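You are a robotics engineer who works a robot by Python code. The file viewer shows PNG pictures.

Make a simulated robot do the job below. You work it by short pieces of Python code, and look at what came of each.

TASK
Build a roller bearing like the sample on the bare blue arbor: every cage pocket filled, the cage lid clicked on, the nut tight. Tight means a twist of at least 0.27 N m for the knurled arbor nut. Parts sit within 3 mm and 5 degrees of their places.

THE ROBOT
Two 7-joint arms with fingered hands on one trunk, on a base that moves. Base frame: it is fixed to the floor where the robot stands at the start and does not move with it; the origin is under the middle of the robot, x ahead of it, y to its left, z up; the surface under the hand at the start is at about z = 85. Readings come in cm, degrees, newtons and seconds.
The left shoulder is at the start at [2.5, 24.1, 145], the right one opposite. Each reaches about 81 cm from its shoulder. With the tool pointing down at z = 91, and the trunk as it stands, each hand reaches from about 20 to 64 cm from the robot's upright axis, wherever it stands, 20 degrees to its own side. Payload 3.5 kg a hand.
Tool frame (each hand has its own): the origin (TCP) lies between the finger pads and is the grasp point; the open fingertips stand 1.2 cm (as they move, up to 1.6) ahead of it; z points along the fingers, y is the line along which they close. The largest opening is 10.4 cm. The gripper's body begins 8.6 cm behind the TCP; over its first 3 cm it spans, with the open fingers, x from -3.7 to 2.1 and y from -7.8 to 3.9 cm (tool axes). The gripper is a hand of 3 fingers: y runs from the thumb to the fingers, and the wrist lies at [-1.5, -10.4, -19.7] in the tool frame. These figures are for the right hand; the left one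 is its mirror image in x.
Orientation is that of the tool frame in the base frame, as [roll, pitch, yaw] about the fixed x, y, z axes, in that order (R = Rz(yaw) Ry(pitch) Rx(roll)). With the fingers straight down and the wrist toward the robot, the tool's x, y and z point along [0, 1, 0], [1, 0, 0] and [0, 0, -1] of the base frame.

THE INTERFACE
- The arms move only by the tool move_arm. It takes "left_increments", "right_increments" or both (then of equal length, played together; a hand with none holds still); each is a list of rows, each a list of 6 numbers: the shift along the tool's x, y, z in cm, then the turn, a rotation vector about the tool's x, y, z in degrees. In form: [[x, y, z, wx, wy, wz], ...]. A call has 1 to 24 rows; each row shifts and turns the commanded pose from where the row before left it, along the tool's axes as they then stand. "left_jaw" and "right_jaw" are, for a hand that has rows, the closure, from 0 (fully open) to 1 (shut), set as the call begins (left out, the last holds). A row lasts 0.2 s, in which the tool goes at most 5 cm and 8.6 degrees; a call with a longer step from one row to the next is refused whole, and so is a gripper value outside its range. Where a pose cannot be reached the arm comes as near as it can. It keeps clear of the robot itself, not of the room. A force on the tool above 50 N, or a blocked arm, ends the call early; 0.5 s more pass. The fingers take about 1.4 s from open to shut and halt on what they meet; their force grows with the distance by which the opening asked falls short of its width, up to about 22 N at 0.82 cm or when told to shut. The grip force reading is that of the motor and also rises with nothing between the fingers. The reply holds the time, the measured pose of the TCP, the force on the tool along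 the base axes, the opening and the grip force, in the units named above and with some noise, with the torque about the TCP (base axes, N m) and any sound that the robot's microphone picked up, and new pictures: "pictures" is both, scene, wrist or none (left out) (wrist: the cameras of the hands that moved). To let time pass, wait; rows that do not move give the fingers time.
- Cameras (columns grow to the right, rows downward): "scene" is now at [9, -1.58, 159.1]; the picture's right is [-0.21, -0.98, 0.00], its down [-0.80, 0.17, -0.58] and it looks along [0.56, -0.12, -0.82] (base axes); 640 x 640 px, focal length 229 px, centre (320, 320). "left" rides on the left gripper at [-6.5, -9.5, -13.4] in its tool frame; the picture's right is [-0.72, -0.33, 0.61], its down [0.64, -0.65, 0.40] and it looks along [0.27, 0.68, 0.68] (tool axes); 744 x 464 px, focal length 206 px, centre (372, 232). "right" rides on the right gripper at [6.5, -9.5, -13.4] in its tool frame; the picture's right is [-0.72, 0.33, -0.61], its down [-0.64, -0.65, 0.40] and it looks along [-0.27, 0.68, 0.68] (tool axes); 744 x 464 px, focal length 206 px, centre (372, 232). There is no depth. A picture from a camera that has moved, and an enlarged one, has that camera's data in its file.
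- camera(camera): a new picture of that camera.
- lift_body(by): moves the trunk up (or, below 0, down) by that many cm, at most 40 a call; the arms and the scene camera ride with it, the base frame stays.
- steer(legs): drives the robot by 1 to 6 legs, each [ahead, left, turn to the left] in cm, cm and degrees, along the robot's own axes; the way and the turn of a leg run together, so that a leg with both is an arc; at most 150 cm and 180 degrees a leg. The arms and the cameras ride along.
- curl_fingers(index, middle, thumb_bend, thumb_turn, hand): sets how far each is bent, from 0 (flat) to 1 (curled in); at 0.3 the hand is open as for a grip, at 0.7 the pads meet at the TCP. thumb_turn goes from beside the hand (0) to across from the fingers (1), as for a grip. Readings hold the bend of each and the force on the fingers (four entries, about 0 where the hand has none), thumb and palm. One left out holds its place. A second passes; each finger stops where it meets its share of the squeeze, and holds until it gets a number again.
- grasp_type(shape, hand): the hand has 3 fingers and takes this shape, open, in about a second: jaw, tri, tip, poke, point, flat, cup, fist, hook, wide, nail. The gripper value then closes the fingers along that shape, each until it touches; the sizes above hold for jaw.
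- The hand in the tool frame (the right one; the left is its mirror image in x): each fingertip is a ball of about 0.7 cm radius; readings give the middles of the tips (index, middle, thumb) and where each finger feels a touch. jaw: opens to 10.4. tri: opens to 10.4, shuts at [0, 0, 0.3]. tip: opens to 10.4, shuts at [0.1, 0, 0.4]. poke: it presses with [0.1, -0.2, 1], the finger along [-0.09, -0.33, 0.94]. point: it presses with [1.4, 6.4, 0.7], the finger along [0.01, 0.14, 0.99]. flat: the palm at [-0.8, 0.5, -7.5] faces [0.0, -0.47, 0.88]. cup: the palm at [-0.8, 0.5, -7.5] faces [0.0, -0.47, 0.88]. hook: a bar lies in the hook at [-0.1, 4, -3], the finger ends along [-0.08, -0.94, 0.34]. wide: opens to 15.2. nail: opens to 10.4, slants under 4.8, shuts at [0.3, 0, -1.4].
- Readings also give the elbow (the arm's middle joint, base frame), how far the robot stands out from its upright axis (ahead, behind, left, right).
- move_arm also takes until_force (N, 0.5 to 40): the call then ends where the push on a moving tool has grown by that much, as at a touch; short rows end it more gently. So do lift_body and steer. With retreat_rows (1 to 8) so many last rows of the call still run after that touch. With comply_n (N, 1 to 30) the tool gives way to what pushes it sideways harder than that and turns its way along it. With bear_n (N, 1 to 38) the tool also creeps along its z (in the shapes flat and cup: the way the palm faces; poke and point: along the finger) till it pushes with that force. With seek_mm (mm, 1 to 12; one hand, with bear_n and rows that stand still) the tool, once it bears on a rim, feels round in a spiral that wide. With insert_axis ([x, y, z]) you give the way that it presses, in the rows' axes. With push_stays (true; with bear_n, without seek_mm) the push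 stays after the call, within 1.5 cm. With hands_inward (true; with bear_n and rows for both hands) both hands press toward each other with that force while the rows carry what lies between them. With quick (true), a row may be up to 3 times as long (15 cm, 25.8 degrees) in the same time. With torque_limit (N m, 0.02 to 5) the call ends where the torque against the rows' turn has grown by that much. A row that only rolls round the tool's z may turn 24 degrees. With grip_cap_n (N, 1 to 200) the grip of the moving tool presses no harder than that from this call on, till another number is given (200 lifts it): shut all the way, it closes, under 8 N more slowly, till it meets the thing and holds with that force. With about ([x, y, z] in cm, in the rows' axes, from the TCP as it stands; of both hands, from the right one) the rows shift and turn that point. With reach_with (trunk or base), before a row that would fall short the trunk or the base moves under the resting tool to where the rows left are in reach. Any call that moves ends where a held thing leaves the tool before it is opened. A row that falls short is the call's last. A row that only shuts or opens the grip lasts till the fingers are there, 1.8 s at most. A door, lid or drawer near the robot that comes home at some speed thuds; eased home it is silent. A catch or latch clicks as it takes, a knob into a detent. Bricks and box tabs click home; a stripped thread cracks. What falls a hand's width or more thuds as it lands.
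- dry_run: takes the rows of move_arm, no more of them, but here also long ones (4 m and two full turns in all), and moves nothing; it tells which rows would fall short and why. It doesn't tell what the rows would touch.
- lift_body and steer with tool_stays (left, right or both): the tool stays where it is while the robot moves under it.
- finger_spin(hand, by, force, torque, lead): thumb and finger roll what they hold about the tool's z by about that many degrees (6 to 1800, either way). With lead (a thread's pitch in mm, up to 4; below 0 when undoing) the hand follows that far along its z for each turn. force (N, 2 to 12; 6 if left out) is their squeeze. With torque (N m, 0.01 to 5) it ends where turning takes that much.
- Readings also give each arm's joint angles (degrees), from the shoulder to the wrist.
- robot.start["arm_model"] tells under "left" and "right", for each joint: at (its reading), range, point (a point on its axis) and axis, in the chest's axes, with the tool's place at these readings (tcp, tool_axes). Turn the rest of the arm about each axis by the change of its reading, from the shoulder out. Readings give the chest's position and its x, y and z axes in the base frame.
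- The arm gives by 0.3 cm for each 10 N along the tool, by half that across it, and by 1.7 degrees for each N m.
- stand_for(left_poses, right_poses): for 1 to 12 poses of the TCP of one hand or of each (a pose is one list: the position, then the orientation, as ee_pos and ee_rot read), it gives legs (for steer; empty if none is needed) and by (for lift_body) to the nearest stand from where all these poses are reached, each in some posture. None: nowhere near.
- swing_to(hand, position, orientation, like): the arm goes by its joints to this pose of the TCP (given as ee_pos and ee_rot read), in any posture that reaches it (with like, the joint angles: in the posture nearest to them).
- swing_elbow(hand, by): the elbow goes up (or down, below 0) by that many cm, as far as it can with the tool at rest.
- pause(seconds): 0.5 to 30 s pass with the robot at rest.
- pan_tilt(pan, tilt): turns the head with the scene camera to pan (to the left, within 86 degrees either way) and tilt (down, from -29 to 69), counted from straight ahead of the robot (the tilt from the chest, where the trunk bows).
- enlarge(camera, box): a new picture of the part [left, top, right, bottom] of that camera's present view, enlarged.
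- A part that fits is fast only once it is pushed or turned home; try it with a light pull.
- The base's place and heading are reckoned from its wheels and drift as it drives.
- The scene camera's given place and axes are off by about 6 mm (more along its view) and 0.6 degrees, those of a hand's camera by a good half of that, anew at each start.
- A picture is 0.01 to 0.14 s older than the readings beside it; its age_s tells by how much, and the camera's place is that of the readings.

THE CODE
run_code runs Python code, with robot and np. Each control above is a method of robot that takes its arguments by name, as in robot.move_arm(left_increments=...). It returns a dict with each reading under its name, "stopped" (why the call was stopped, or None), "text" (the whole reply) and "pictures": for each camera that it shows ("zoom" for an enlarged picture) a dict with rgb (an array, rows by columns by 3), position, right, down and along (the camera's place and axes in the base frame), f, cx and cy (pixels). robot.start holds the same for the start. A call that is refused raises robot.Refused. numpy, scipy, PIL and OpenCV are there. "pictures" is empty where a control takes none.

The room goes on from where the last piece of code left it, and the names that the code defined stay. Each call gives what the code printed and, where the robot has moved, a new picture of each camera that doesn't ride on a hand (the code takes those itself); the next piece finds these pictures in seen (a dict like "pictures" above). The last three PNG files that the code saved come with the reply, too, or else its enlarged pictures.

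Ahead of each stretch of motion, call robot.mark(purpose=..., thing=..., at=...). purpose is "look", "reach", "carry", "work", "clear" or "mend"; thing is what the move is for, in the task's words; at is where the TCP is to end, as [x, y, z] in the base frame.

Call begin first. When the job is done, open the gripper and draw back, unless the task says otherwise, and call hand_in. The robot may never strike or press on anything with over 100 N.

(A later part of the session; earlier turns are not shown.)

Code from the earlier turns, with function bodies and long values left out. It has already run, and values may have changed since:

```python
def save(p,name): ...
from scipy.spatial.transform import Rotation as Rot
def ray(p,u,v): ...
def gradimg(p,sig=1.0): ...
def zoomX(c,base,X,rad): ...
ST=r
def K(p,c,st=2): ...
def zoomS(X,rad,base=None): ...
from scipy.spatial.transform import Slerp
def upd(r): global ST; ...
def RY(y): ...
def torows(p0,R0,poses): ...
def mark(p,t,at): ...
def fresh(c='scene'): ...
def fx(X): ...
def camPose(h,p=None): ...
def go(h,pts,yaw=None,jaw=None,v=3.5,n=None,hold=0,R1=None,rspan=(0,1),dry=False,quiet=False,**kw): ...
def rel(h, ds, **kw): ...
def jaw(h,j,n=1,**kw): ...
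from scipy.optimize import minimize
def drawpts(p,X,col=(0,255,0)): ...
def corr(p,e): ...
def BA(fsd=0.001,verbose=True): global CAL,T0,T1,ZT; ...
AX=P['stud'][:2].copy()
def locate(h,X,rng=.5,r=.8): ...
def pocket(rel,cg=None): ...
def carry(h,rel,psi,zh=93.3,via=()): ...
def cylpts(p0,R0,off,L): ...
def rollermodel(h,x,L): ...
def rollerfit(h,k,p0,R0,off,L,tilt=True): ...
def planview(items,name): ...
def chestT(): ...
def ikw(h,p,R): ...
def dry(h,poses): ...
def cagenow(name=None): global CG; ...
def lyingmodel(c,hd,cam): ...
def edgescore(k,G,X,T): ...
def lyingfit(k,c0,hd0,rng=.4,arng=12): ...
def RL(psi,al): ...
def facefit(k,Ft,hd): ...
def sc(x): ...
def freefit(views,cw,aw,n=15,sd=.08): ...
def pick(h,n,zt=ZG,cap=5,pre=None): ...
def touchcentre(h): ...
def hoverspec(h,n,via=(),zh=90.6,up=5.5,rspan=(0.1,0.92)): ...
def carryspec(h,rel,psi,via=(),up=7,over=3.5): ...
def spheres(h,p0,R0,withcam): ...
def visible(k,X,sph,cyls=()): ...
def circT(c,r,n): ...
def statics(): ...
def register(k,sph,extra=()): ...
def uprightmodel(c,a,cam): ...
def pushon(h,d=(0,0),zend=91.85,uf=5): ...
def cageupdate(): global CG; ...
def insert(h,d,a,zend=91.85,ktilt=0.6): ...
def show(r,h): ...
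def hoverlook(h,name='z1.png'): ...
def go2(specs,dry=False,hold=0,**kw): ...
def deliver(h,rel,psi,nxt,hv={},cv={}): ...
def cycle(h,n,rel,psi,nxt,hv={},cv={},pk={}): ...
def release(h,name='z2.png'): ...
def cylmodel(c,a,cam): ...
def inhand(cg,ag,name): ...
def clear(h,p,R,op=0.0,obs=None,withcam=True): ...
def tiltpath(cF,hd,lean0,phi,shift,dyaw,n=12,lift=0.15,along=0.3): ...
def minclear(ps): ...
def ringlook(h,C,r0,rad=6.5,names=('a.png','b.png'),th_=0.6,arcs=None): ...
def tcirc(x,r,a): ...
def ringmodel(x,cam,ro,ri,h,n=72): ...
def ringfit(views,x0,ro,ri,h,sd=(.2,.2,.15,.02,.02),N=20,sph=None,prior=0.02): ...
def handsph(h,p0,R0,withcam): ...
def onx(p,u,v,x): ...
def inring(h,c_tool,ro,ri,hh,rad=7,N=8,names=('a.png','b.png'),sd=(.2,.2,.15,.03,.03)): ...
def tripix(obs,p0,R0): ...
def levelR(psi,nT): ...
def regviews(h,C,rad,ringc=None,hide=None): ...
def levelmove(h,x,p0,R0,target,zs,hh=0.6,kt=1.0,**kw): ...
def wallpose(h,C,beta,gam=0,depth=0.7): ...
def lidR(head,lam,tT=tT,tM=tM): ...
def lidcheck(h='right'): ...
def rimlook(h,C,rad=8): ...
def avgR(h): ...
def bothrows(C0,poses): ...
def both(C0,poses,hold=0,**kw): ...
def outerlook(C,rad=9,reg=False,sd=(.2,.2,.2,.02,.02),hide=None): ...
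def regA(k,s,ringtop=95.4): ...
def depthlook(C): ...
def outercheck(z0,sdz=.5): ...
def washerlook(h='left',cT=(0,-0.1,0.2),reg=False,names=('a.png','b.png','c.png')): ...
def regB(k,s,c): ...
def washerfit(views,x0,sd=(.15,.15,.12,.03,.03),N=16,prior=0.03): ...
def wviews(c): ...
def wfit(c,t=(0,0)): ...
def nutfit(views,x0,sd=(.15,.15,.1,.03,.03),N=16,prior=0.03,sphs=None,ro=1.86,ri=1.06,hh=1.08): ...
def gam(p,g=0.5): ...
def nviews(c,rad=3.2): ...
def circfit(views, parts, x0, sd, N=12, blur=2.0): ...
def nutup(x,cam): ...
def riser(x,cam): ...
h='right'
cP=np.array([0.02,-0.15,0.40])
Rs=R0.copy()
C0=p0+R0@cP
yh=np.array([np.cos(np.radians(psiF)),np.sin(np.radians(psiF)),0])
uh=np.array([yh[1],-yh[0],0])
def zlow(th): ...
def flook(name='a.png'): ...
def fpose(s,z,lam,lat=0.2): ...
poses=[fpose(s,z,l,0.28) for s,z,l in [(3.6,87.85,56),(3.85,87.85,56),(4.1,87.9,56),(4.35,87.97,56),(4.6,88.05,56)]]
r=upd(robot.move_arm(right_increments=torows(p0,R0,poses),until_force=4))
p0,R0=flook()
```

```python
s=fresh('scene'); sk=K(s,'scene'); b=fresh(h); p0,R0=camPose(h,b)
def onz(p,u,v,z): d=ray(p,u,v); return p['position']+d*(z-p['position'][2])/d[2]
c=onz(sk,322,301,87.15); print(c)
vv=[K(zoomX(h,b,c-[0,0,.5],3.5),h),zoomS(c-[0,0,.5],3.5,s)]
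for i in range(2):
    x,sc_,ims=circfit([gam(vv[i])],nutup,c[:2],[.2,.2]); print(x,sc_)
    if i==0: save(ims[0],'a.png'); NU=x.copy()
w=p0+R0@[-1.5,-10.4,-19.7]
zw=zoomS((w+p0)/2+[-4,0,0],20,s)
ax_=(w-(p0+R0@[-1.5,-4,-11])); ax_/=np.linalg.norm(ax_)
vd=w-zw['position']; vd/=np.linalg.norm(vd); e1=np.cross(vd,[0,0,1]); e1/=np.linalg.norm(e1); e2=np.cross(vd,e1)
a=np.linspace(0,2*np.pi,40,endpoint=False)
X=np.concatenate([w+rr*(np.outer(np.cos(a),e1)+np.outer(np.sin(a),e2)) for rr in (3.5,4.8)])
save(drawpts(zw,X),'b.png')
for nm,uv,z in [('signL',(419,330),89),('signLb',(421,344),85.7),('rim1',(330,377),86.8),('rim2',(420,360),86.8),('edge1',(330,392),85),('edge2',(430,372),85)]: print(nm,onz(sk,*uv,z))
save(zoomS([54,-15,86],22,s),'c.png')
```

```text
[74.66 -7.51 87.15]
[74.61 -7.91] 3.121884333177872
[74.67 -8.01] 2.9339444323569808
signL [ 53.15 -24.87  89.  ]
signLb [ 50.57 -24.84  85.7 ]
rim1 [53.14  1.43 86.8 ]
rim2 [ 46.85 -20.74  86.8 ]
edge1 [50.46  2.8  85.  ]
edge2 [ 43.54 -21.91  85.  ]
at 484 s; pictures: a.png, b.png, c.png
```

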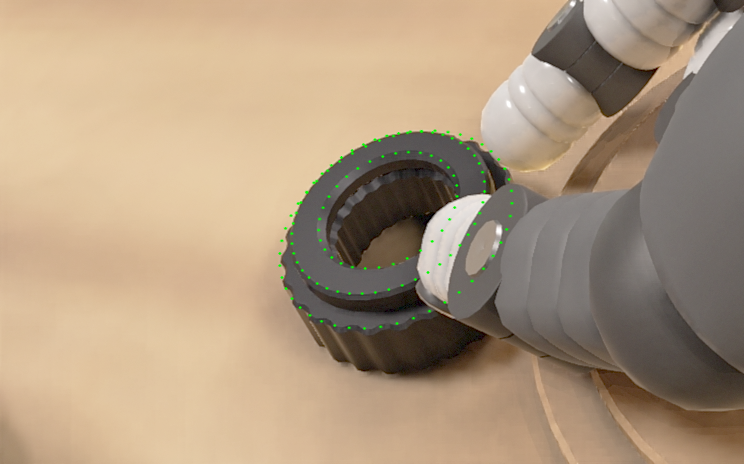

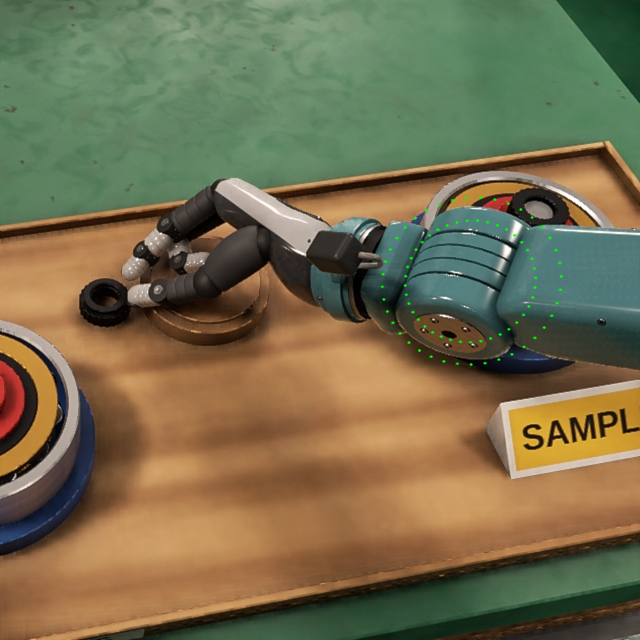

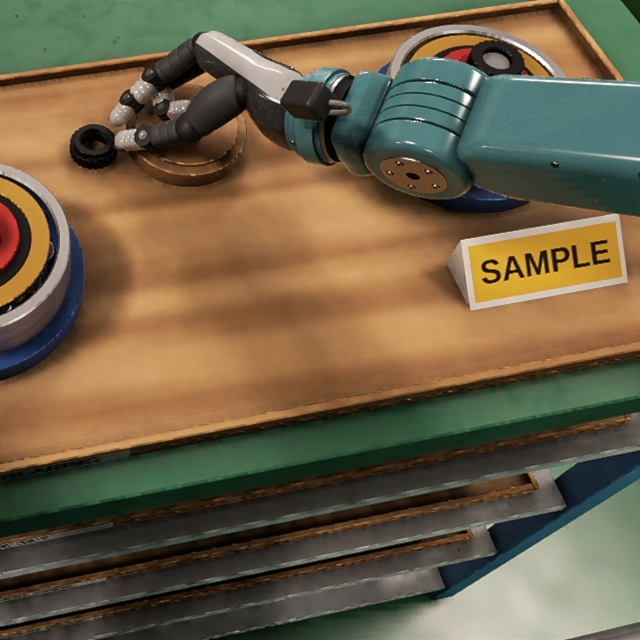

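```python
RC=np.array([72.42,-15.2])
def RLp(psi,lam,pit=0,roll=0):  # pit: about tool x before the lean; roll: about tool z after it
    return RL(psi,lam)@Rot.from_euler('z',roll,degrees=True).as_matrix()@Rot.from_euler('x',pit,degrees=True).as_matrix()
for psiS in (-50,-60):
  for psiP in (-30,):
    seq=[(np.r_[NU,90.5],RL(psiP,0)),(np.r_[NU,87],RL(psiP,-4)),(np.r_[74,-10,90.3],RL((psiP+psiS)/2,35)),(np.r_[RC,89.6],RL(psiS,79)),(np.r_[RC,89.8],RL(psiS,25)),(np.r_[RC,89.8],RL(psiS,-30)),(np.r_[RC,89],RL(psiS,55))]
    print(psiS,psiP,dry(h,seq).split('\n')[0][:300])
R=RLp(-60,79,0,4); print(R, np.r_[RC,89.6]+R@[-1.5,-10.4,-19.7]); R=RLp(-60,79,0,-4); print(np.r_[RC,89.6]+R@[-1.5,-10.4,-19.7])
```

```text
-50 -30 every row is in reach
-60 -30 every row is in reach
[[ 0.2   0.49  0.85]
 [ 0.03 -0.87  0.49]
 [ 0.98 -0.07 -0.19]] [ 50.31 -15.87  92.6 ]
[ 50.17 -16.19  91.18]
at 484 s; pictures: scene
```

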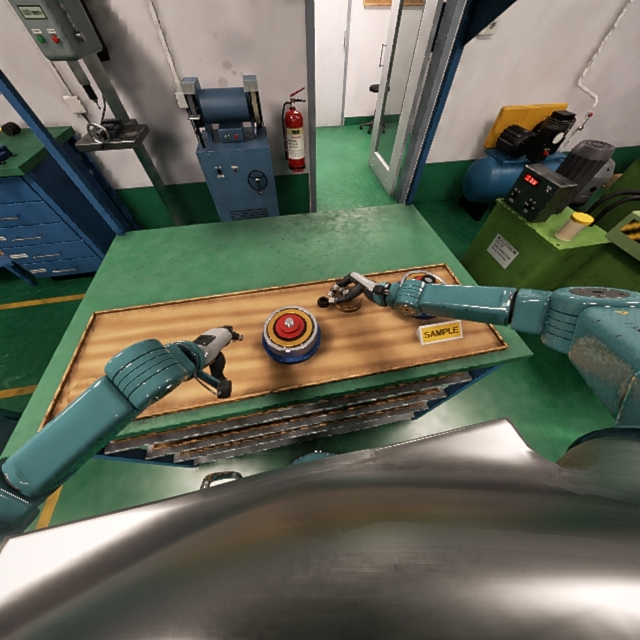

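```python
RP=RLp(-30,-3,-1.8); PN=np.array([NU[0]+0.02,NU[1]-0.03,86.9])-RP@[0.0,-0.2,0.4]
mark('mend','knurled arbor nut',PN-[0,0,.3])
r=go(h,[[74.3,-10.0,90.2],[PN[0],PN[1],90.2],PN],R1=RP,jaw=0.5,rspan=(0.05,0.8),hold=1,n=12,grip_cap_n=8)
b=fresh(h); p0,R0=camPose(h,b); c=np.array([*NU,87.15])
vv=K(zoomX(h,b,c-[0,0,.5],3.5),h)
x,sc_,ims=circfit([gam(vv)],nutup,NU,[.15,.15]); print(x,sc_,R0.T@(np.r_[x,86.55]-p0)); save(ims[0],'a.png')
save(zoomS(c,4.5,fresh('scene')),'b.png')
```

```text
t 486.6 right [74.94, -8.09, 87.46] [178.1, 2.7, 59.9] F [0.2, -0.6, 0.4] w 4.85 tips [[-0.02, 3.28, 0.36], [-0.9, -0.39, -4.7], [-0.03, -3.43, 0.28]] ff [0.1, 0.0, 0.0, 0.0, 0.0, 0.0] touch None q [66.5, 23.2, -84.4, 89.0, 24.3, -81.2, 85.2]
   cam-pose [74.81 -8.18 87.36] err [ 0.01 -0.17  0.05] rot err [ 0.29 -0.14 -0.11]
[74.58 -8.14] 2.754979518691529 [-0.04 -0.25  0.8 ]
at 487 s; pictures: scene, a.png, b.png
```

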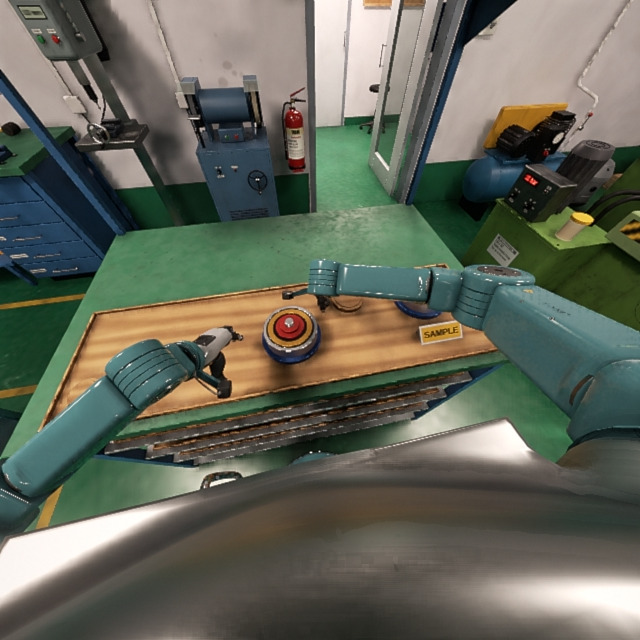

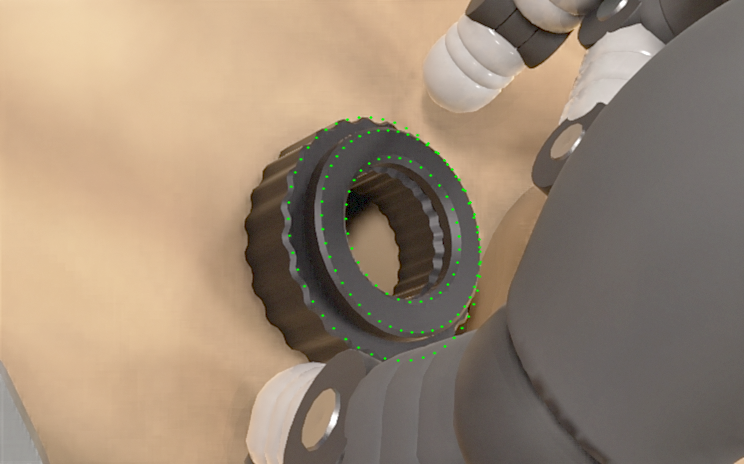

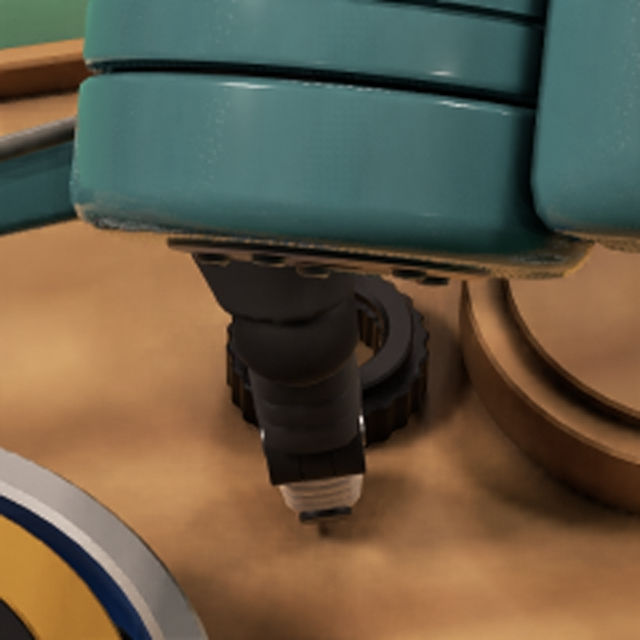

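```python
r=upd(robot.move_arm(right_increments=[[0,0,0.18,0,0,0],[0,0,0.12,0,0,0],[0,0,0.08,0,0,0],[0,0,0.06,0,0,0],[0.]*6,[0.]*6],until_force=1.4)); show(r,h); print(camPose(h)[0], r.get('right_mean force'))
if r['right_touch'] is not None:
    r=jaw(h,1.0,n=6,grip_cap_n=4.5); print(r.get('right_mean force'))
    b=fresh(h); p0,R0=camPose(h,b); print(p0)
    save(gam(K(zoomX(h,b,c-[0,0,.5],3.5),h)),'a.png')
```

```text
t 487.8 right [75.06, -8.14, 87.18] [178.2, 2.7, 59.9] F [0.9, -0.3, 0.9] w 4.89 tips [[-0.02, 3.28, 0.36], [-0.9, -0.39, -4.7], [-0.03, -3.43, 0.28]] ff [0.1, 0.0, 0.1, 0.0, 0.3, 0.1] touch None q [66.2, 23.1, -84.5, 88.7, 24.1, -80.9, 85.2]
   > stopped in row 4 (right hand): the force on the tool changed by as much as was asked; the commanded pose now lies on the row's line, as far along as the tool got
[74.86 -8.12 87.09] None
Traceback (most recent call last):
  File "code274", line 3, in <module>
    if r['right_touch'] is not None:
       ~^^^^^^^^^^^^^^^
KeyError: 'right_touch'
at 488 s; pictures: scene
```

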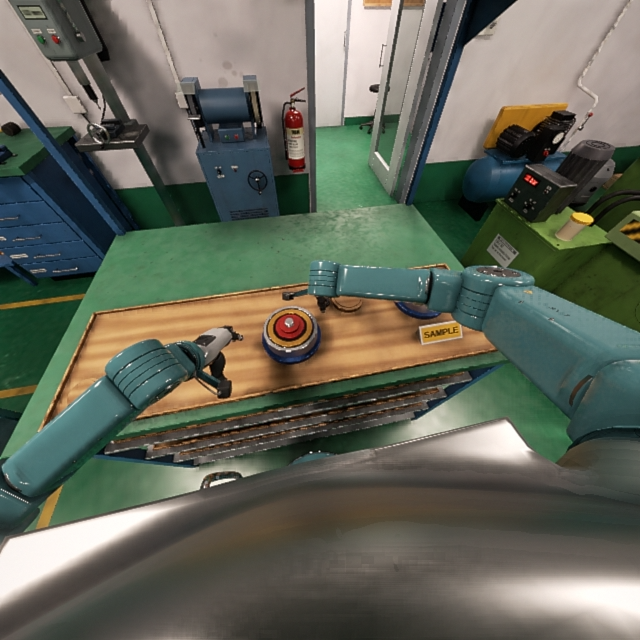

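```python
r=upd(robot.move_arm(right_increments=[[0,0,0.04,0.5,0,0]]+[[0.]*6]*7,right_jaw=1.0,grip_cap_n=4.5)); show(r,h); print(r.get('right_mean force'))
b=fresh(h); p0,R0=camPose(h,b); print(p0)
save(gam(K(zoomX(h,b,c-[0,0,.5],3.5),h)),'a.png')
```

```text
t 489.5 right [75.05, -8.14, 87.14] [178.6, 2.8, 60.1] F [0.0, 0.0, 0.0] w 3.23 tips [[0.01, 2.23, 0.32], [-0.8, -0.38, -5.21], [0.0, -2.54, 0.3]] ff [4.8, 0.0, 0.1, 0.2, 4.8, 0.0] touch [[-0.06, 1.66, 0.38], None, [-0.03, -2.0, 0.35]] q [66.2, 23.1, -84.3, 88.4, 24.6, -80.8, 84.8]
[-0.13, -0.24, 0.27]
[74.99 -8.01 87.04]
at 490 s; pictures: scene, a.png
```

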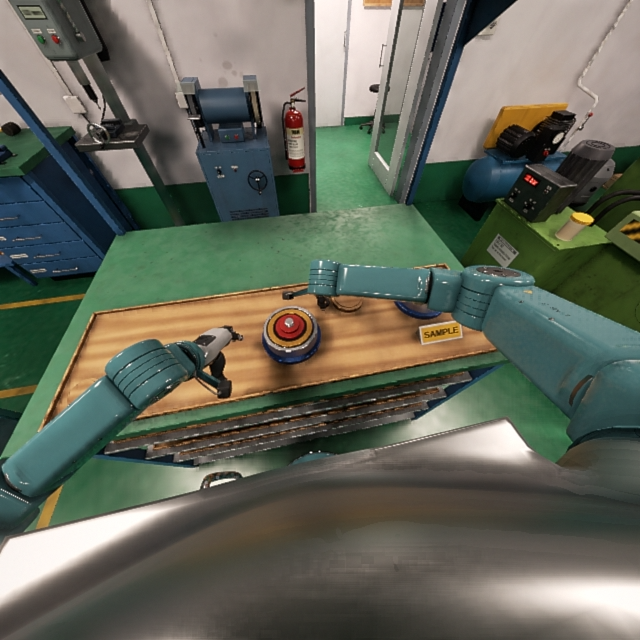

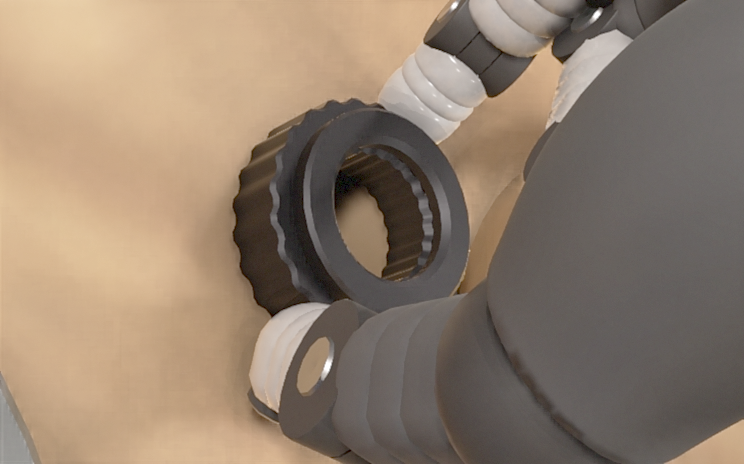

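```python
mark('mend','knurled arbor nut',[RC[0],RC[1],89.6])
cP=np.array([0.0,-0.17,0.33]); C0=p0+R0@cP; nN=R0.T@np.array([0,0,1.]); print(C0,nN)
def gpose(C,R): return (np.asarray(C,float)-R@cP,R)
RS_=RLp(-60,79,-1.3,4); sl=Slerp([0,1],Rot.from_matrix([R0,RS_]))
def along(f,z,fr): return gpose(np.r_[C0[:2]+(RC-C0[:2])*f,z],sl(fr).as_matrix())
poses=[along(*a) for a in [(0,86.95,0.0),(0,87.45,0.03),(0.01,88.1,0.08),(0.04,88.75,0.15),(0.1,89.3,0.22),(0.18,89.65,0.29),(0.25,89.8,0.35)]]
r=upd(robot.move_arm(right_increments=torows(p0,R0,poses))); show(r,h)
def flook(name='a.png'):
    b=fresh(h); p0,R0=camPose(h,b); C=p0+R0@cP; print('pinch',C,'theta',np.degrees(np.arccos((R0@nN)[2])))
    save(gam(K(zoomX(h,b,C,4.0),h)),name); save(gam(zoomS(C,6,fresh('scene')),0.7),'b.png'); return p0,R0
p0,R0=flook()
```

```text
[74.85 -7.94 86.7 ] [-0.05  0.02 -1.  ]
t 491.4 right [74.21, -10.1, 90.13] [174.2, -25.8, 51.1] F [-0.1, -0.3, -0.2] w 3.23 tips [[-0.04, 2.18, 0.33], [-0.94, -0.28, -5.59], [0.0, -2.54, 0.3]] ff [4.7, 0.0, 0.1, 0.1, 4.8, 0.1] touch [[-0.02, 1.81, 0.44], None, [0.02, -1.98, 0.3]] q [55.6, 39.0, -75.4, 105.3, 11.8, -66.8, 108.5]
pinch [74.07 -9.88 89.76] theta 28.694988130588182
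at 491 s; pictures: scene, a.png, b.png
```

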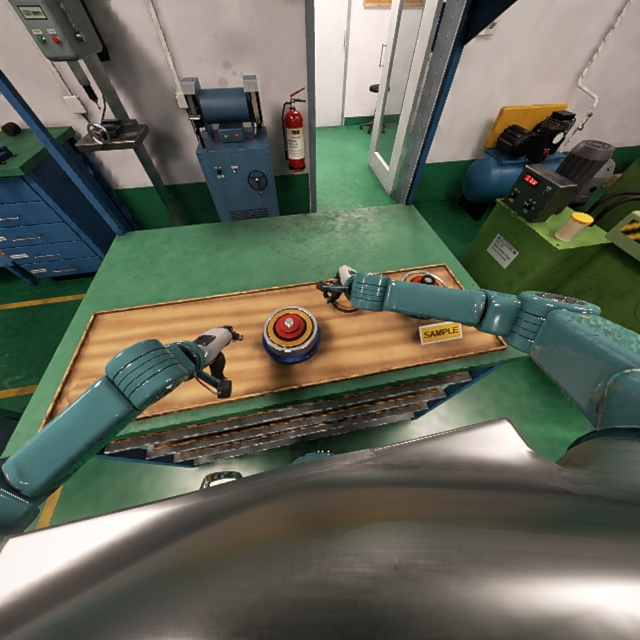

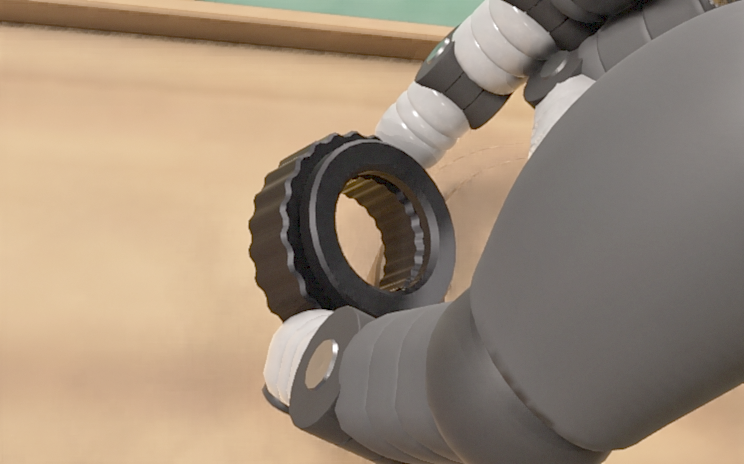

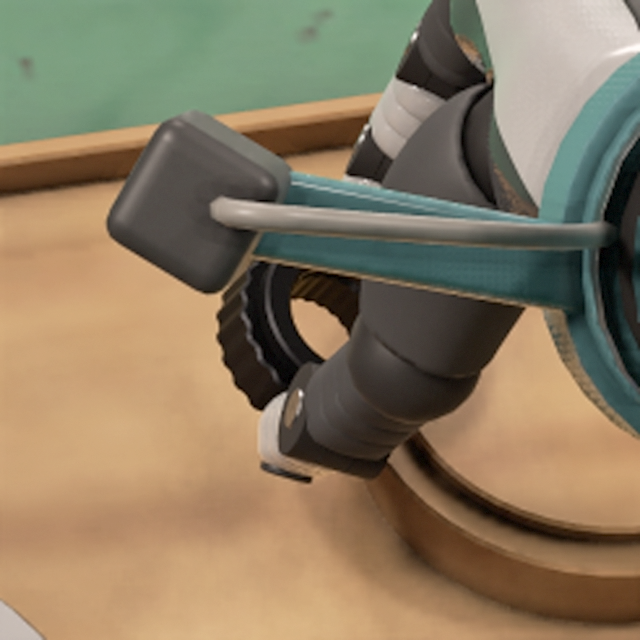

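```python
poses=[along(*a) for a in [(0.35,89.9,0.42),(0.46,89.95,0.51),(0.58,89.97,0.6),(0.7,89.97,0.69),(0.81,89.95,0.78),(0.9,89.93,0.86),(0.96,89.9,0.93),(0.99,89.88,0.98),(1,89.85,1.0)]]
r=upd(robot.move_arm(right_increments=torows(p0,R0,poses),until_force=5)); show(r,h); print(ST['right_elbow'])
p0,R0=flook(); print('wrist',p0+R0@[-1.5,-10.4,-19.7])
save(gam(K(zoomX('left',fresh('left'),np.array([68,-16,89.5]),9),'left'),0.7),'c.png')
```

```text
t 494.4 right [72.23, -15.33, 89.86] [-162.1, -78.4, 10.5] F [0.4, -0.1, -1.3] w 3.22 tips [[-0.04, 2.18, 0.33], [-0.94, -0.28, -5.59], [-0.12, -2.63, 0.31]] ff [4.8, 0.1, 0.1, 0.0, 4.8, 0.0] touch [[0.03, 1.77, 0.41], None, [0.07, -2.05, 0.29]] q [7.3, 30.0, -30.0, 98.1, -48.6, -24.1, 165.0]
[23.23, -21.11, 98.34]
pinch [ 72.5  -15.07  89.77] theta 81.55885870960348
wrist [ 50.17 -15.58  92.82]
at 494 s; pictures: scene, a.png, b.png, c.png
```

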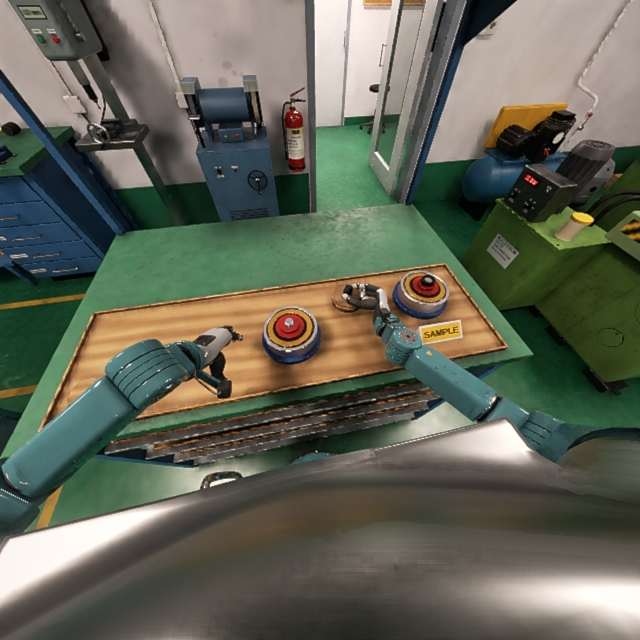

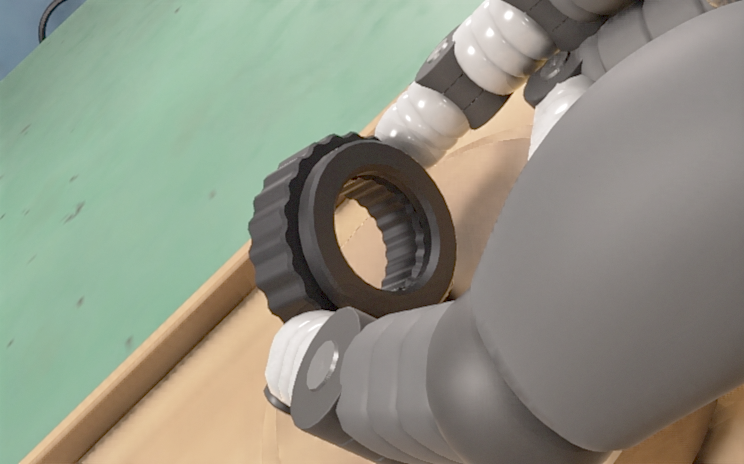

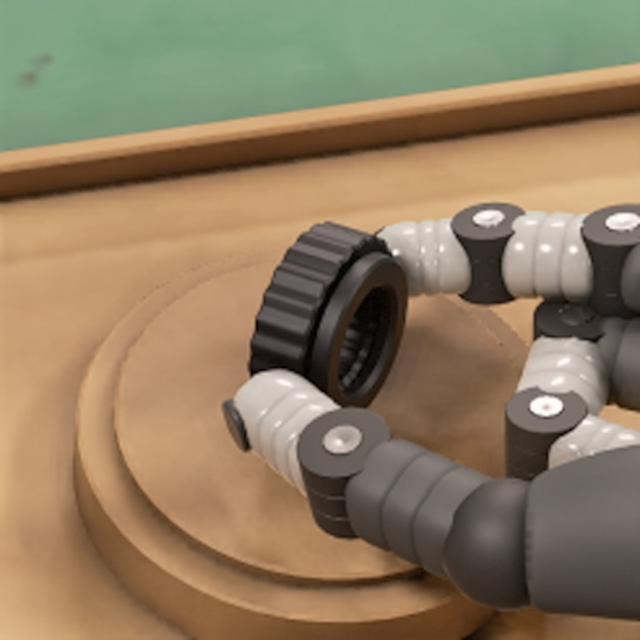

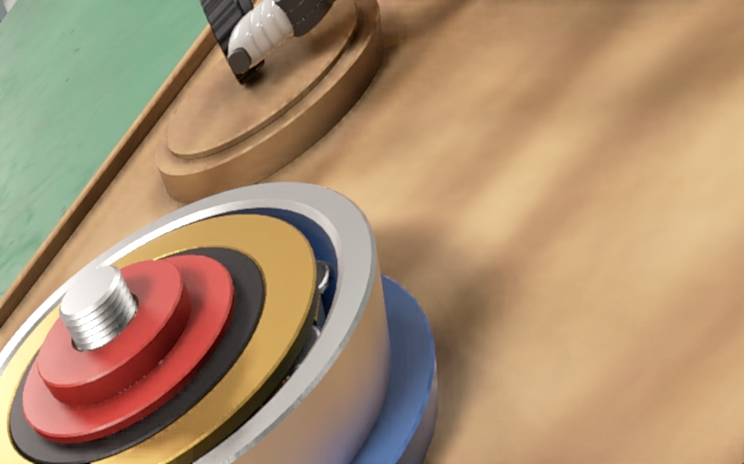

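```python
r=rel(h,[[0,0,-0.1],[0,0,-0.08],[0,0,-0.07],[0,0,-0.05],[0,0,0]],until_force=1.5); print(r.get('right_mean force'))
def ringpts(c,n,r,k=48):
    n=n/np.linalg.norm(n); e1=np.cross(n,[0,0,1.] if abs(n[2])<0.9 else [1.,0,0]); e1/=np.linalg.norm(e1); e2=np.cross(n,e1); a=np.linspace(0,2*np.pi,k,endpoint=False)
    return c+r*(np.outer(np.cos(a),e1)+np.outer(np.sin(a),e2)), -np.outer(np.sin(a),e1)+np.outer(np.cos(a),e2)
def nutgen(views,sphs,c0,hd0,th0,sd=(.15,.15,.15,4,5),N=16):
    # c: middle of the knurl; n points to the boss side
    def mod(x,cam):
        n=np.array([np.sin(np.radians(x[4]))*np.cos(np.radians(x[3])),np.sin(np.radians(x[4]))*np.sin(np.radians(x[3])),np.cos(np.radians(x[4]))]); c=x[:3]
        return [ringpts(c+n*a,n,r_) for a,r_ in ((0.9,1.57),(0.9,1.06),(0.55,1.87),(-0.55,1.87),(-0.55,1.06))],n
    x0=np.r_[c0,hd0,th0]; sd=np.array(sd,float); sels=[]
    for p,sp in zip(views,sphs):
        rs_,n=mod(x0,p['position']); v=p['position']-x0[:3]; front=v@n>0; ok=[]
        for j,(X,T) in enumerate(rs_):
            rad=X-x0[:3]; rad-=np.outer(rad@n,n); near=rad@v>0
            o={0:np.ones(len(X),bool) if front else near&False,1:np.ones(len(X),bool)&front,2:near,3:near|(not front),4:np.ones(len(X),bool)&(not front)}[j]
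            ok.append(o&visible(p,X,sp))
        sels.append(np.concatenate(ok))
    Gs=[gradimg(p,2.0) for p in views]
    def pts(x,p,ok):
        rs_,n=mod(x,p['position']); return np.concatenate([a for a,_ in rs_])[ok],np.concatenate([a for _,a in rs_])[ok]
    def sc(z): return sum(edgescore(p,G,*pts(x0+z*sd,p,ok))*ok.sum()/100 for p,G,ok in zip(views,Gs,sels) if ok.sum()>8)-0.02*(z**2).sum()
    rs=np.random.RandomState(1); best=None
    for i in range(N):
        z0=rs.randn(5)*(0.8 if i else 0); s=minimize(lambda z:-sc(z),z0,method='Nelder-Mead',options=dict(initial_simplex=z0+np.r_[np.zeros((1,5)),np.eye(5)*.4],xatol=1e-2,fatol=1e-3))
        if best is None or s.fun<best.fun: best=s
    x=x0+best.x*sd
    return x,-best.fun,[drawpts(p,pts(x,p,ok)[0]) for p,ok in zip(views,sels)]
def nutlook(c0,hd0,th0,sd=(.15,.15,.15,4,5),use=(0,1)):
    b=fresh(h); p0,R0=camPose(h,b); s0=handsph(h,p0,R0,False); s1=handsph(h,p0,R0,True)
    vs=[gam(K(zoomX(h,b,c0,3.5),h)),gam(zoomS(c0,4,fresh('scene')))]; sp=[(s0[0],s0[1]*.75),(s1[0],s1[1]*.75)]
    out=[]
    for i in use:
        x,sc_,ims=nutgen([vs[i]],[sp[i]],c0,hd0,th0,sd); print('view',i,x,round(sc_,2),'tool',R0.T@(x[:3]-p0)); save(ims[0],'ab'[i]+'.png'); out.append(x)
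    return out,p0,R0
p0,R0=camPose(h); n=R0@nN
xs,p0,R0=nutlook(p0+R0@cP-0.35*n,np.degrees(np.arctan2(n[1],n[0])),82)
```

```text
t 496.1 right [72.35, -15.48, 89.7] [-162.5, -78.4, 10.9] F [-0.9, 0.1, -0.3] w 3.27 tips [[-0.04, 2.18, 0.33], [-0.94, -0.28, -5.59], [0.01, -2.56, 0.26]] ff [4.9, 0.0, 0.0, 0.0, 4.5, 0.0] touch [[-0.02, 1.8, 0.39], None, [0.12, -2.06, 0.27]] q [5.2, 25.9, -24.8, 97.4, -45.7, -20.3, 157.6]
   > stopped in row 5 (right hand): the force on the tool changed by as much as was asked; the commanded pose now lies on the row's line, as far along as the tool got
   cam-pose [ 72.19 -15.37  89.8 ]
None
view 0 [  72.99  -14.81   89.64 -152.55   82.99] 3.13 tool [ 0.02 -0.11  0.98]
view 1 [  72.7   -14.92   89.69 -150.5    80.41] 3.73 tool [ 0.01 -0.15  0.66]
at 496 s; pictures: scene, a.png, b.png
```

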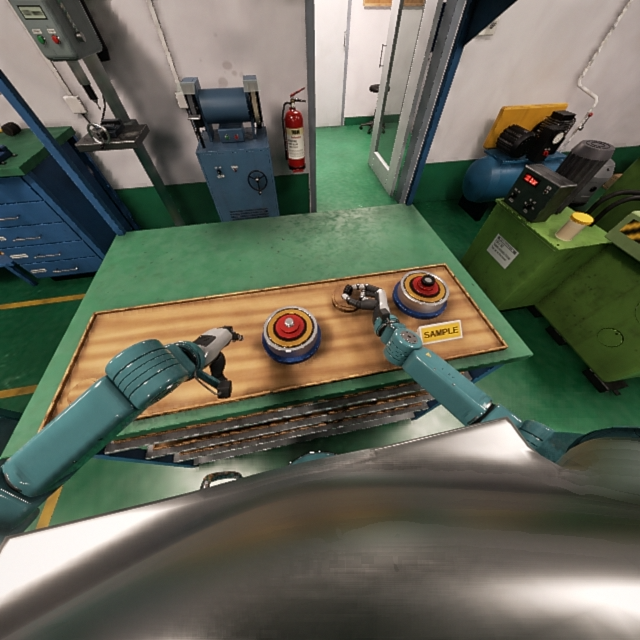

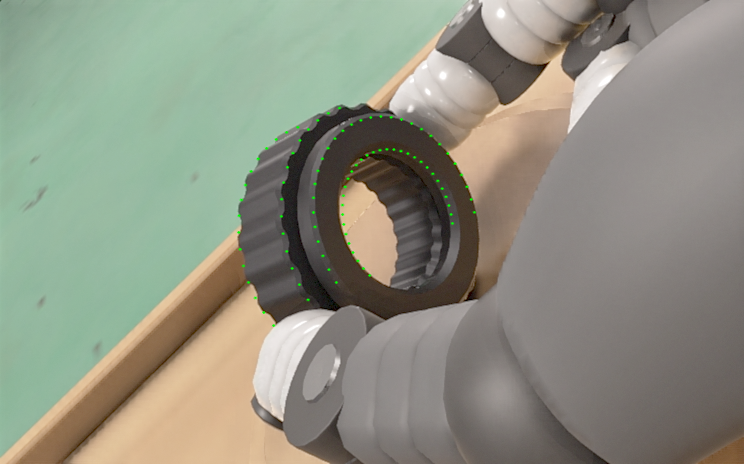

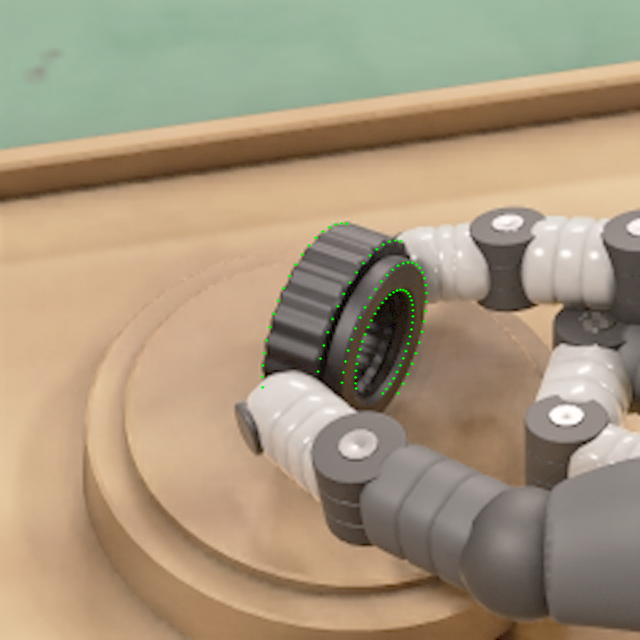

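```python
r=jaw(h,0.5,n=4,grip_cap_n=6)
c0=np.array([72.7,-14.9,89.4])
s=fresh('scene'); save(gam(zoomS(c0,5,s)),'b.png'); save(gam(K(zoomX(h,fresh(h),c0,4.5),h)),'a.png')
```

```text
t 498.1 right [72.34, -15.48, 89.71] [-162.5, -78.4, 10.9] F [-0.4, 0.8, 0.3] w 5.11 tips [[0.0, 3.27, 0.4], [-0.88, -0.44, -4.68], [-0.08, -3.39, 0.29]] ff [0.1, 0.3, 0.0, 0.0, 0.0, 0.0] touch None q [5.2, 26.0, -24.9, 97.4, -45.6, -20.3, 157.7]
at 498 s; pictures: scene, b.png, a.png
```

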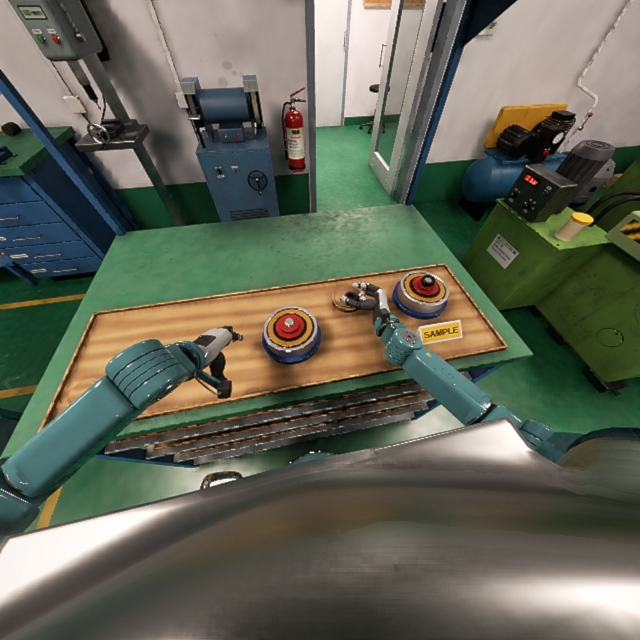

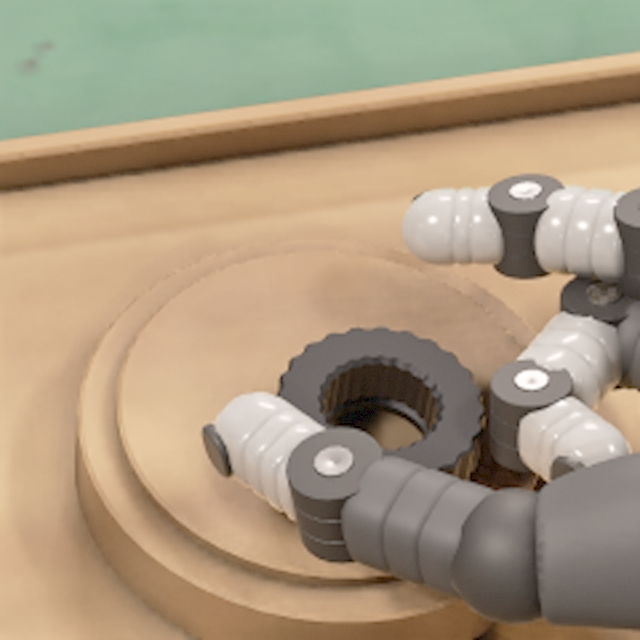

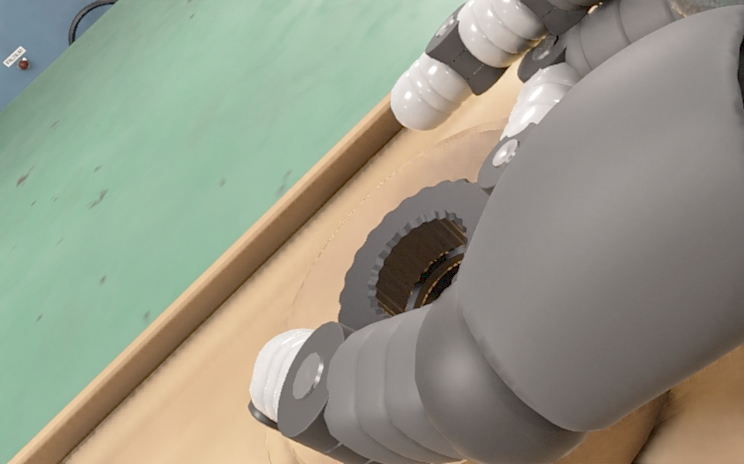

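```python
sk=zoomS(c0,5,s); c1=onz(sk,381,400,88.95); print(c1)
xs,p0,R0=nutlook(c1-[0,0,.55],0,178,sd=(.2,.2,.03,60,3),use=(1,))
vv=gam(zoomS(c1,3.5,s)); s1=handsph(h,p0,R0,True)
x,sc_,ims=nutfit([vv],[c1[0],c1[1],88.95,0,0],sd=(.15,.15,.03,.04,.04),sphs=[(s1[0],s1[1]*.7)]); print(x,sc_,np.hypot(*(x[:2]-RC))); save(ims[0],'a.png'); NR=x[:2].copy()
for psi in (55,30,10):
    print(psi,dry(h,[(p0+[0,0,2.5],R0),(np.r_[NR,93],RL(-35,40)),(np.r_[NR,91.5],RY(psi)),(np.r_[NR,88.7],RY(psi)),([*AX,95.5],RY(55))]).split('\n')[0][:300])
```

```text
[ 71.25 -15.16  88.95]
view 1 [ 71.11 -15.03  88.4  -37.25 176.46] 1.86 tool [-1.59 -0.72 -0.51]
[ 71.18 -15.06  88.95   0.01   0.  ] 2.2945915459169526 1.2491792650607363
55 every row is in reach
30 every row is in reach
10 every row is in reach
at 498 s; pictures: scene, b.png, a.png
```

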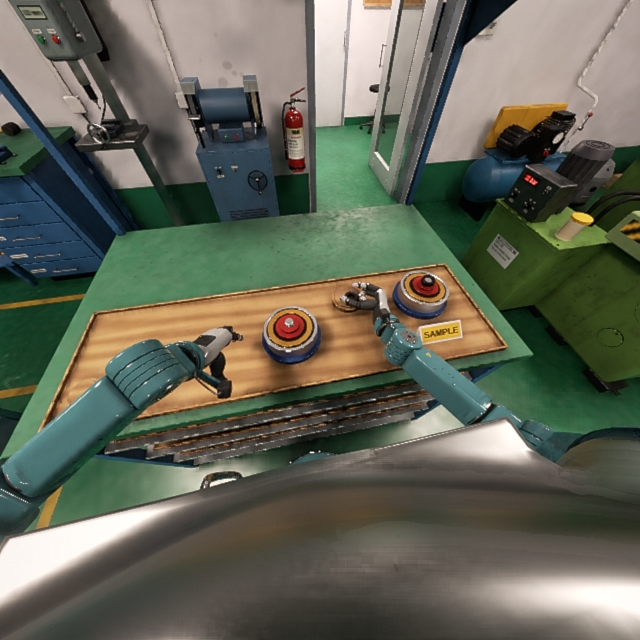

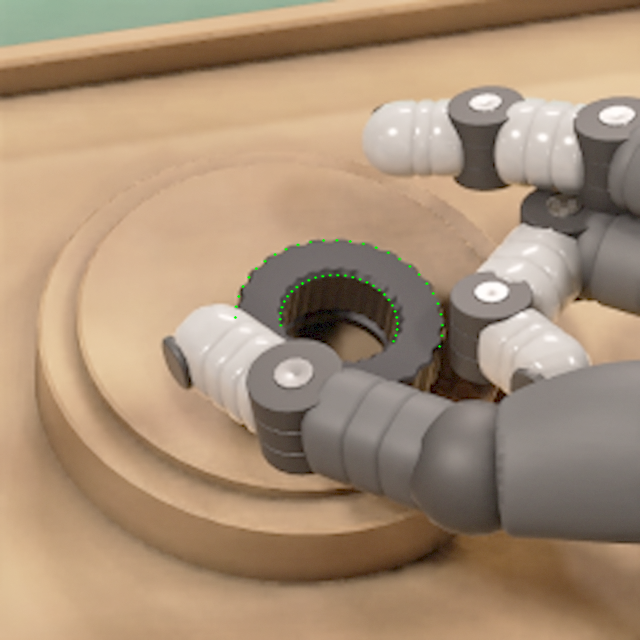

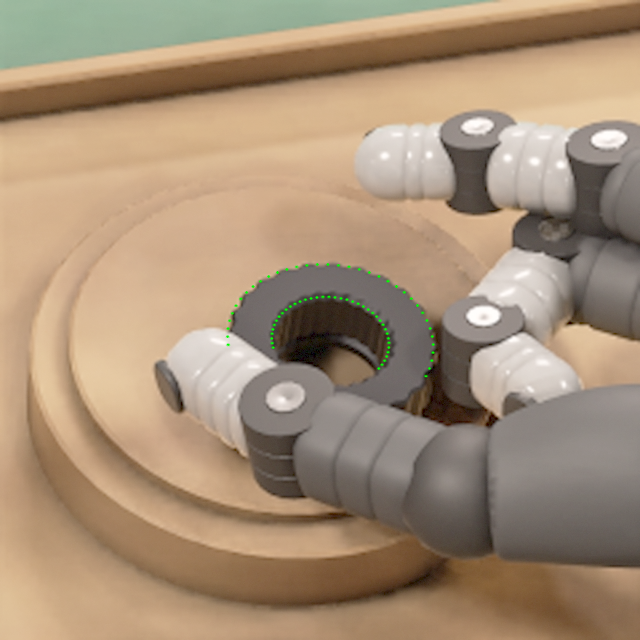

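```python
p0,R0=camPose(h); R1=RY(30); PN=np.array([NR[0],NR[1],89.15])-R1@[0.0,-0.2,0]
mark('reach','knurled arbor nut',PN-[0,0,.4])
sl=Slerp([0,1],Rot.from_matrix([R0,R1])); print(np.degrees(np.linalg.norm(Rot.from_matrix(R0.T@R1).as_rotvec())))
wv=np.array([0.05,.3,.65]+[1]*13+[.8,.5,.25,0,0,0]); fr=np.cumsum(wv)/wv.sum()
zs=np.interp(np.arange(1,23),[0,1,2,3,4,6,14,16,18,20,21,22],[p0[2],p0[2]+.35,p0[2]+1.0,p0[2]+1.6,p0[2]+1.95,92,92,91.5,90.7,89.7,89.3,PN[2]])
fx_=np.clip((np.arange(1,23)-3)/12,0,1); fx_=fx_*fx_*(3-2*fx_)
poses=[(np.r_[p0[:2]+(PN[:2]-p0[:2])*f,z],sl(min(a,1)).as_matrix()) for f,z,a in zip(fx_,zs,fr)]
rows=torows(p0,R0,poses); print(max(np.linalg.norm(r_[3:]) for r_ in rows)); t=robot.dry_run(right_increments=rows)['text']; print(t)
if t.startswith('every'):
    r=upd(robot.move_arm(right_increments=rows+[[0.]*6],until_force=None) if False else robot.move_arm(right_increments=rows+[[0.]*6])); show(r,h)
    b=fresh(h); p0,R0=camPose(h,b); c=np.array([*NR,88.95]); s0=handsph(h,p0,R0,False)
    x,sc_,ims=nutfit([gam(K(zoomX(h,b,c-[0,0,.5],3.5),h))],[*c,0,0],sd=(.15,.15,.01,.002,.002),sphs=[(s0[0],s0[1]*.75)]); print(p0,x,sc_,R0.T@(x[:3]-p0)); save(ims[0],'a.png')
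    save(gam(zoomS(c,4.5,fresh('scene')),.7),'b.png')
```

```text
117.09479204692113
7.530211707197513
every row is in reach
right fingertips at the last pose, as now bent (base frame): [[74.3, -13.4, 88.8], [71.6, -16.0, 93.9], [68.5, -16.8, 88.9]]
t 503.1 right [71.34, -15.06, 89.15] [179.9, 0.3, 120.0] F [0.3, -0.6, -0.7] w 5.12 tips [[0.0, 3.27, 0.4], [-0.88, -0.44, -4.68], [-0.08, -3.39, 0.29]] ff [0.0, 0.0, 0.1, 0.0, 0.0, 0.1] touch None q [109.7, 32.5, -147.2, 90.4, -63.3, 4.9, 169.4]
[ 71.38 -15.19  89.14] [ 71.25 -15.13  88.95  -0.    -0.  ] 3.2287252943183145 [ 0.12 -0.08  0.19]
at 503 s; pictures: scene, a.png, b.png
```

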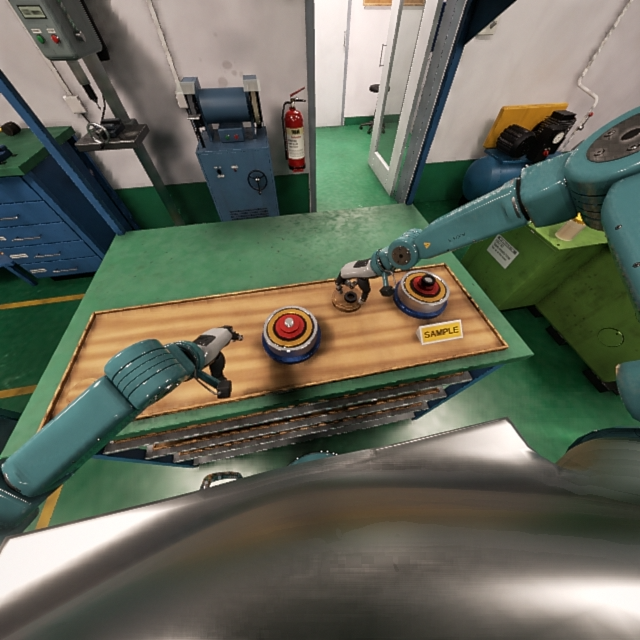

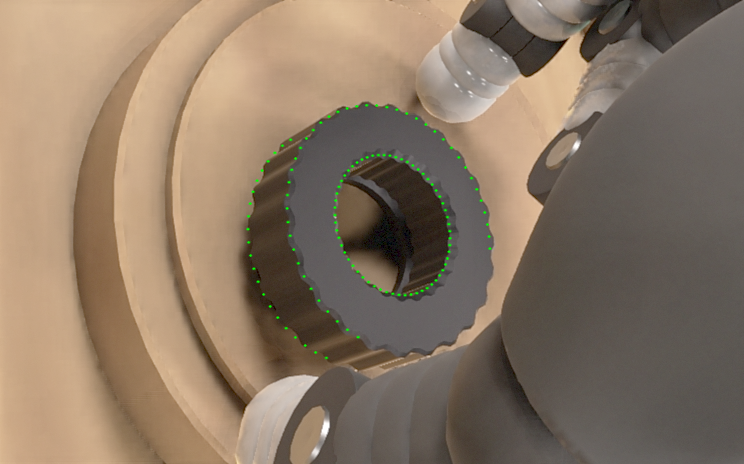

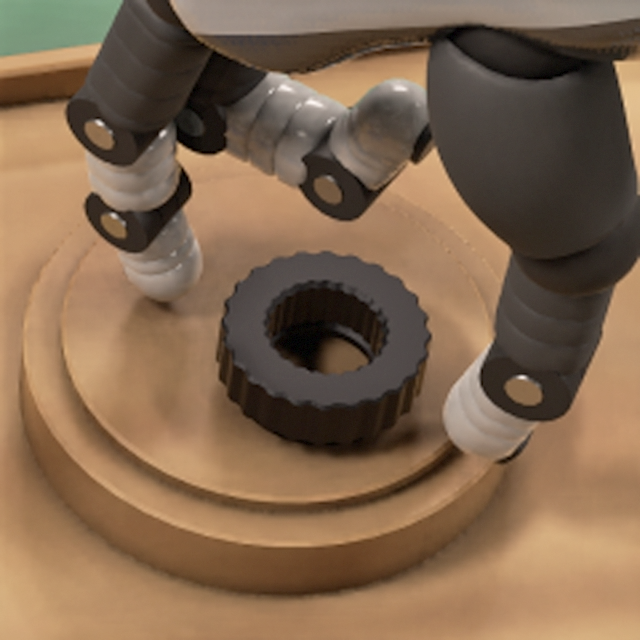

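```python
print(ST['right_elbow'])
for psi in (85,70,55):
  for end in (40,20,0,-20):
    print(psi,end,dry(h,[(np.r_[NR,95.5],RY(35)),([*AX,95.5],RY(psi)),([*AX,93.8],RY(psi)),([*AX,93.8],RY(end))]).split('\n')[0][:200])
```

```text
[44.81, -28.43, 128.83]
85 40 right hand would fall short: row 4 (row 4: joint 3, 7 at its end (1 is at the shoulder); short by 0.1 cm and 13.0 degrees; another posture of the arm reaches the last pose; with reach_with the robot l
85 20 right hand would fall short: row 4 (row 4: joint 3, 7 at its end (1 is at the shoulder); short by 0.2 cm and 32.0 degrees; another posture of the arm reaches the last pose; with reach_with the robot l
85 0 every row is in reach
85 -20 right hand would fall short: row 4 (row 4: joint 3, 7 at its end (1 is at the shoulder); short by 0.1 cm and 73.0 degrees; another posture of the arm reaches the last pose; with reach_with the robot l
70 40 right hand would fall short: row 4 (row 4: joint 3, 7 at its end (1 is at the shoulder); short by 0.1 cm and 13.0 degrees; another posture of the arm reaches the last pose; with reach_with the robot l
70 20 right hand would fall short: row 4 (row 4: joint 3, 7 at its end (1 is at the shoulder); short by 0.1 cm and 33.0 degrees; another posture of the arm reaches the last pose; with reach_with the robot l
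70 0 right hand would fall short: row 4 (row 4: joint 3, 7 at its end (1 is at the shoulder); short by 0.1 cm and 53.0 degrees; another posture of the arm reaches the last pose; with reach_with the robot l
70 -20 right hand would fall short: row 4 (row 4: joint 3 at its end (1 is at the shoulder); short by 0.0 cm and 73.0 degrees; another posture of the arm reaches the last pose; with reach_with the robot look
55 40 right hand would fall short: row 4 (row 4: joint 3 at its end (1 is at the shoulder); short by 0.1 cm and 14.0 degrees; another posture of the arm reaches the last pose; with reach_with the robot look
55 20 right hand would fall short: row 4 (row 4: joint 3 at its end (1 is at the shoulder); short by 0.0 cm and 33.0 degrees; another posture of the arm reaches the last pose; with reach_with the robot look
55 0 right hand would fall short: row 4 (row 4: joint 3 at its end (1 is at the shoulder); short by 0.1 cm and 53.0 degrees; another posture of the arm reaches the last pose; with reach_with the robot look
55 -20 right hand would fall short: row 4 (row 4: joint 3, 7 at its end (1 is at the shoulder); short by 0.2 cm and 73.0 degrees; another posture of the arm reaches the last pose; with reach_with the robot l
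at 503 s; pictures: scene
```

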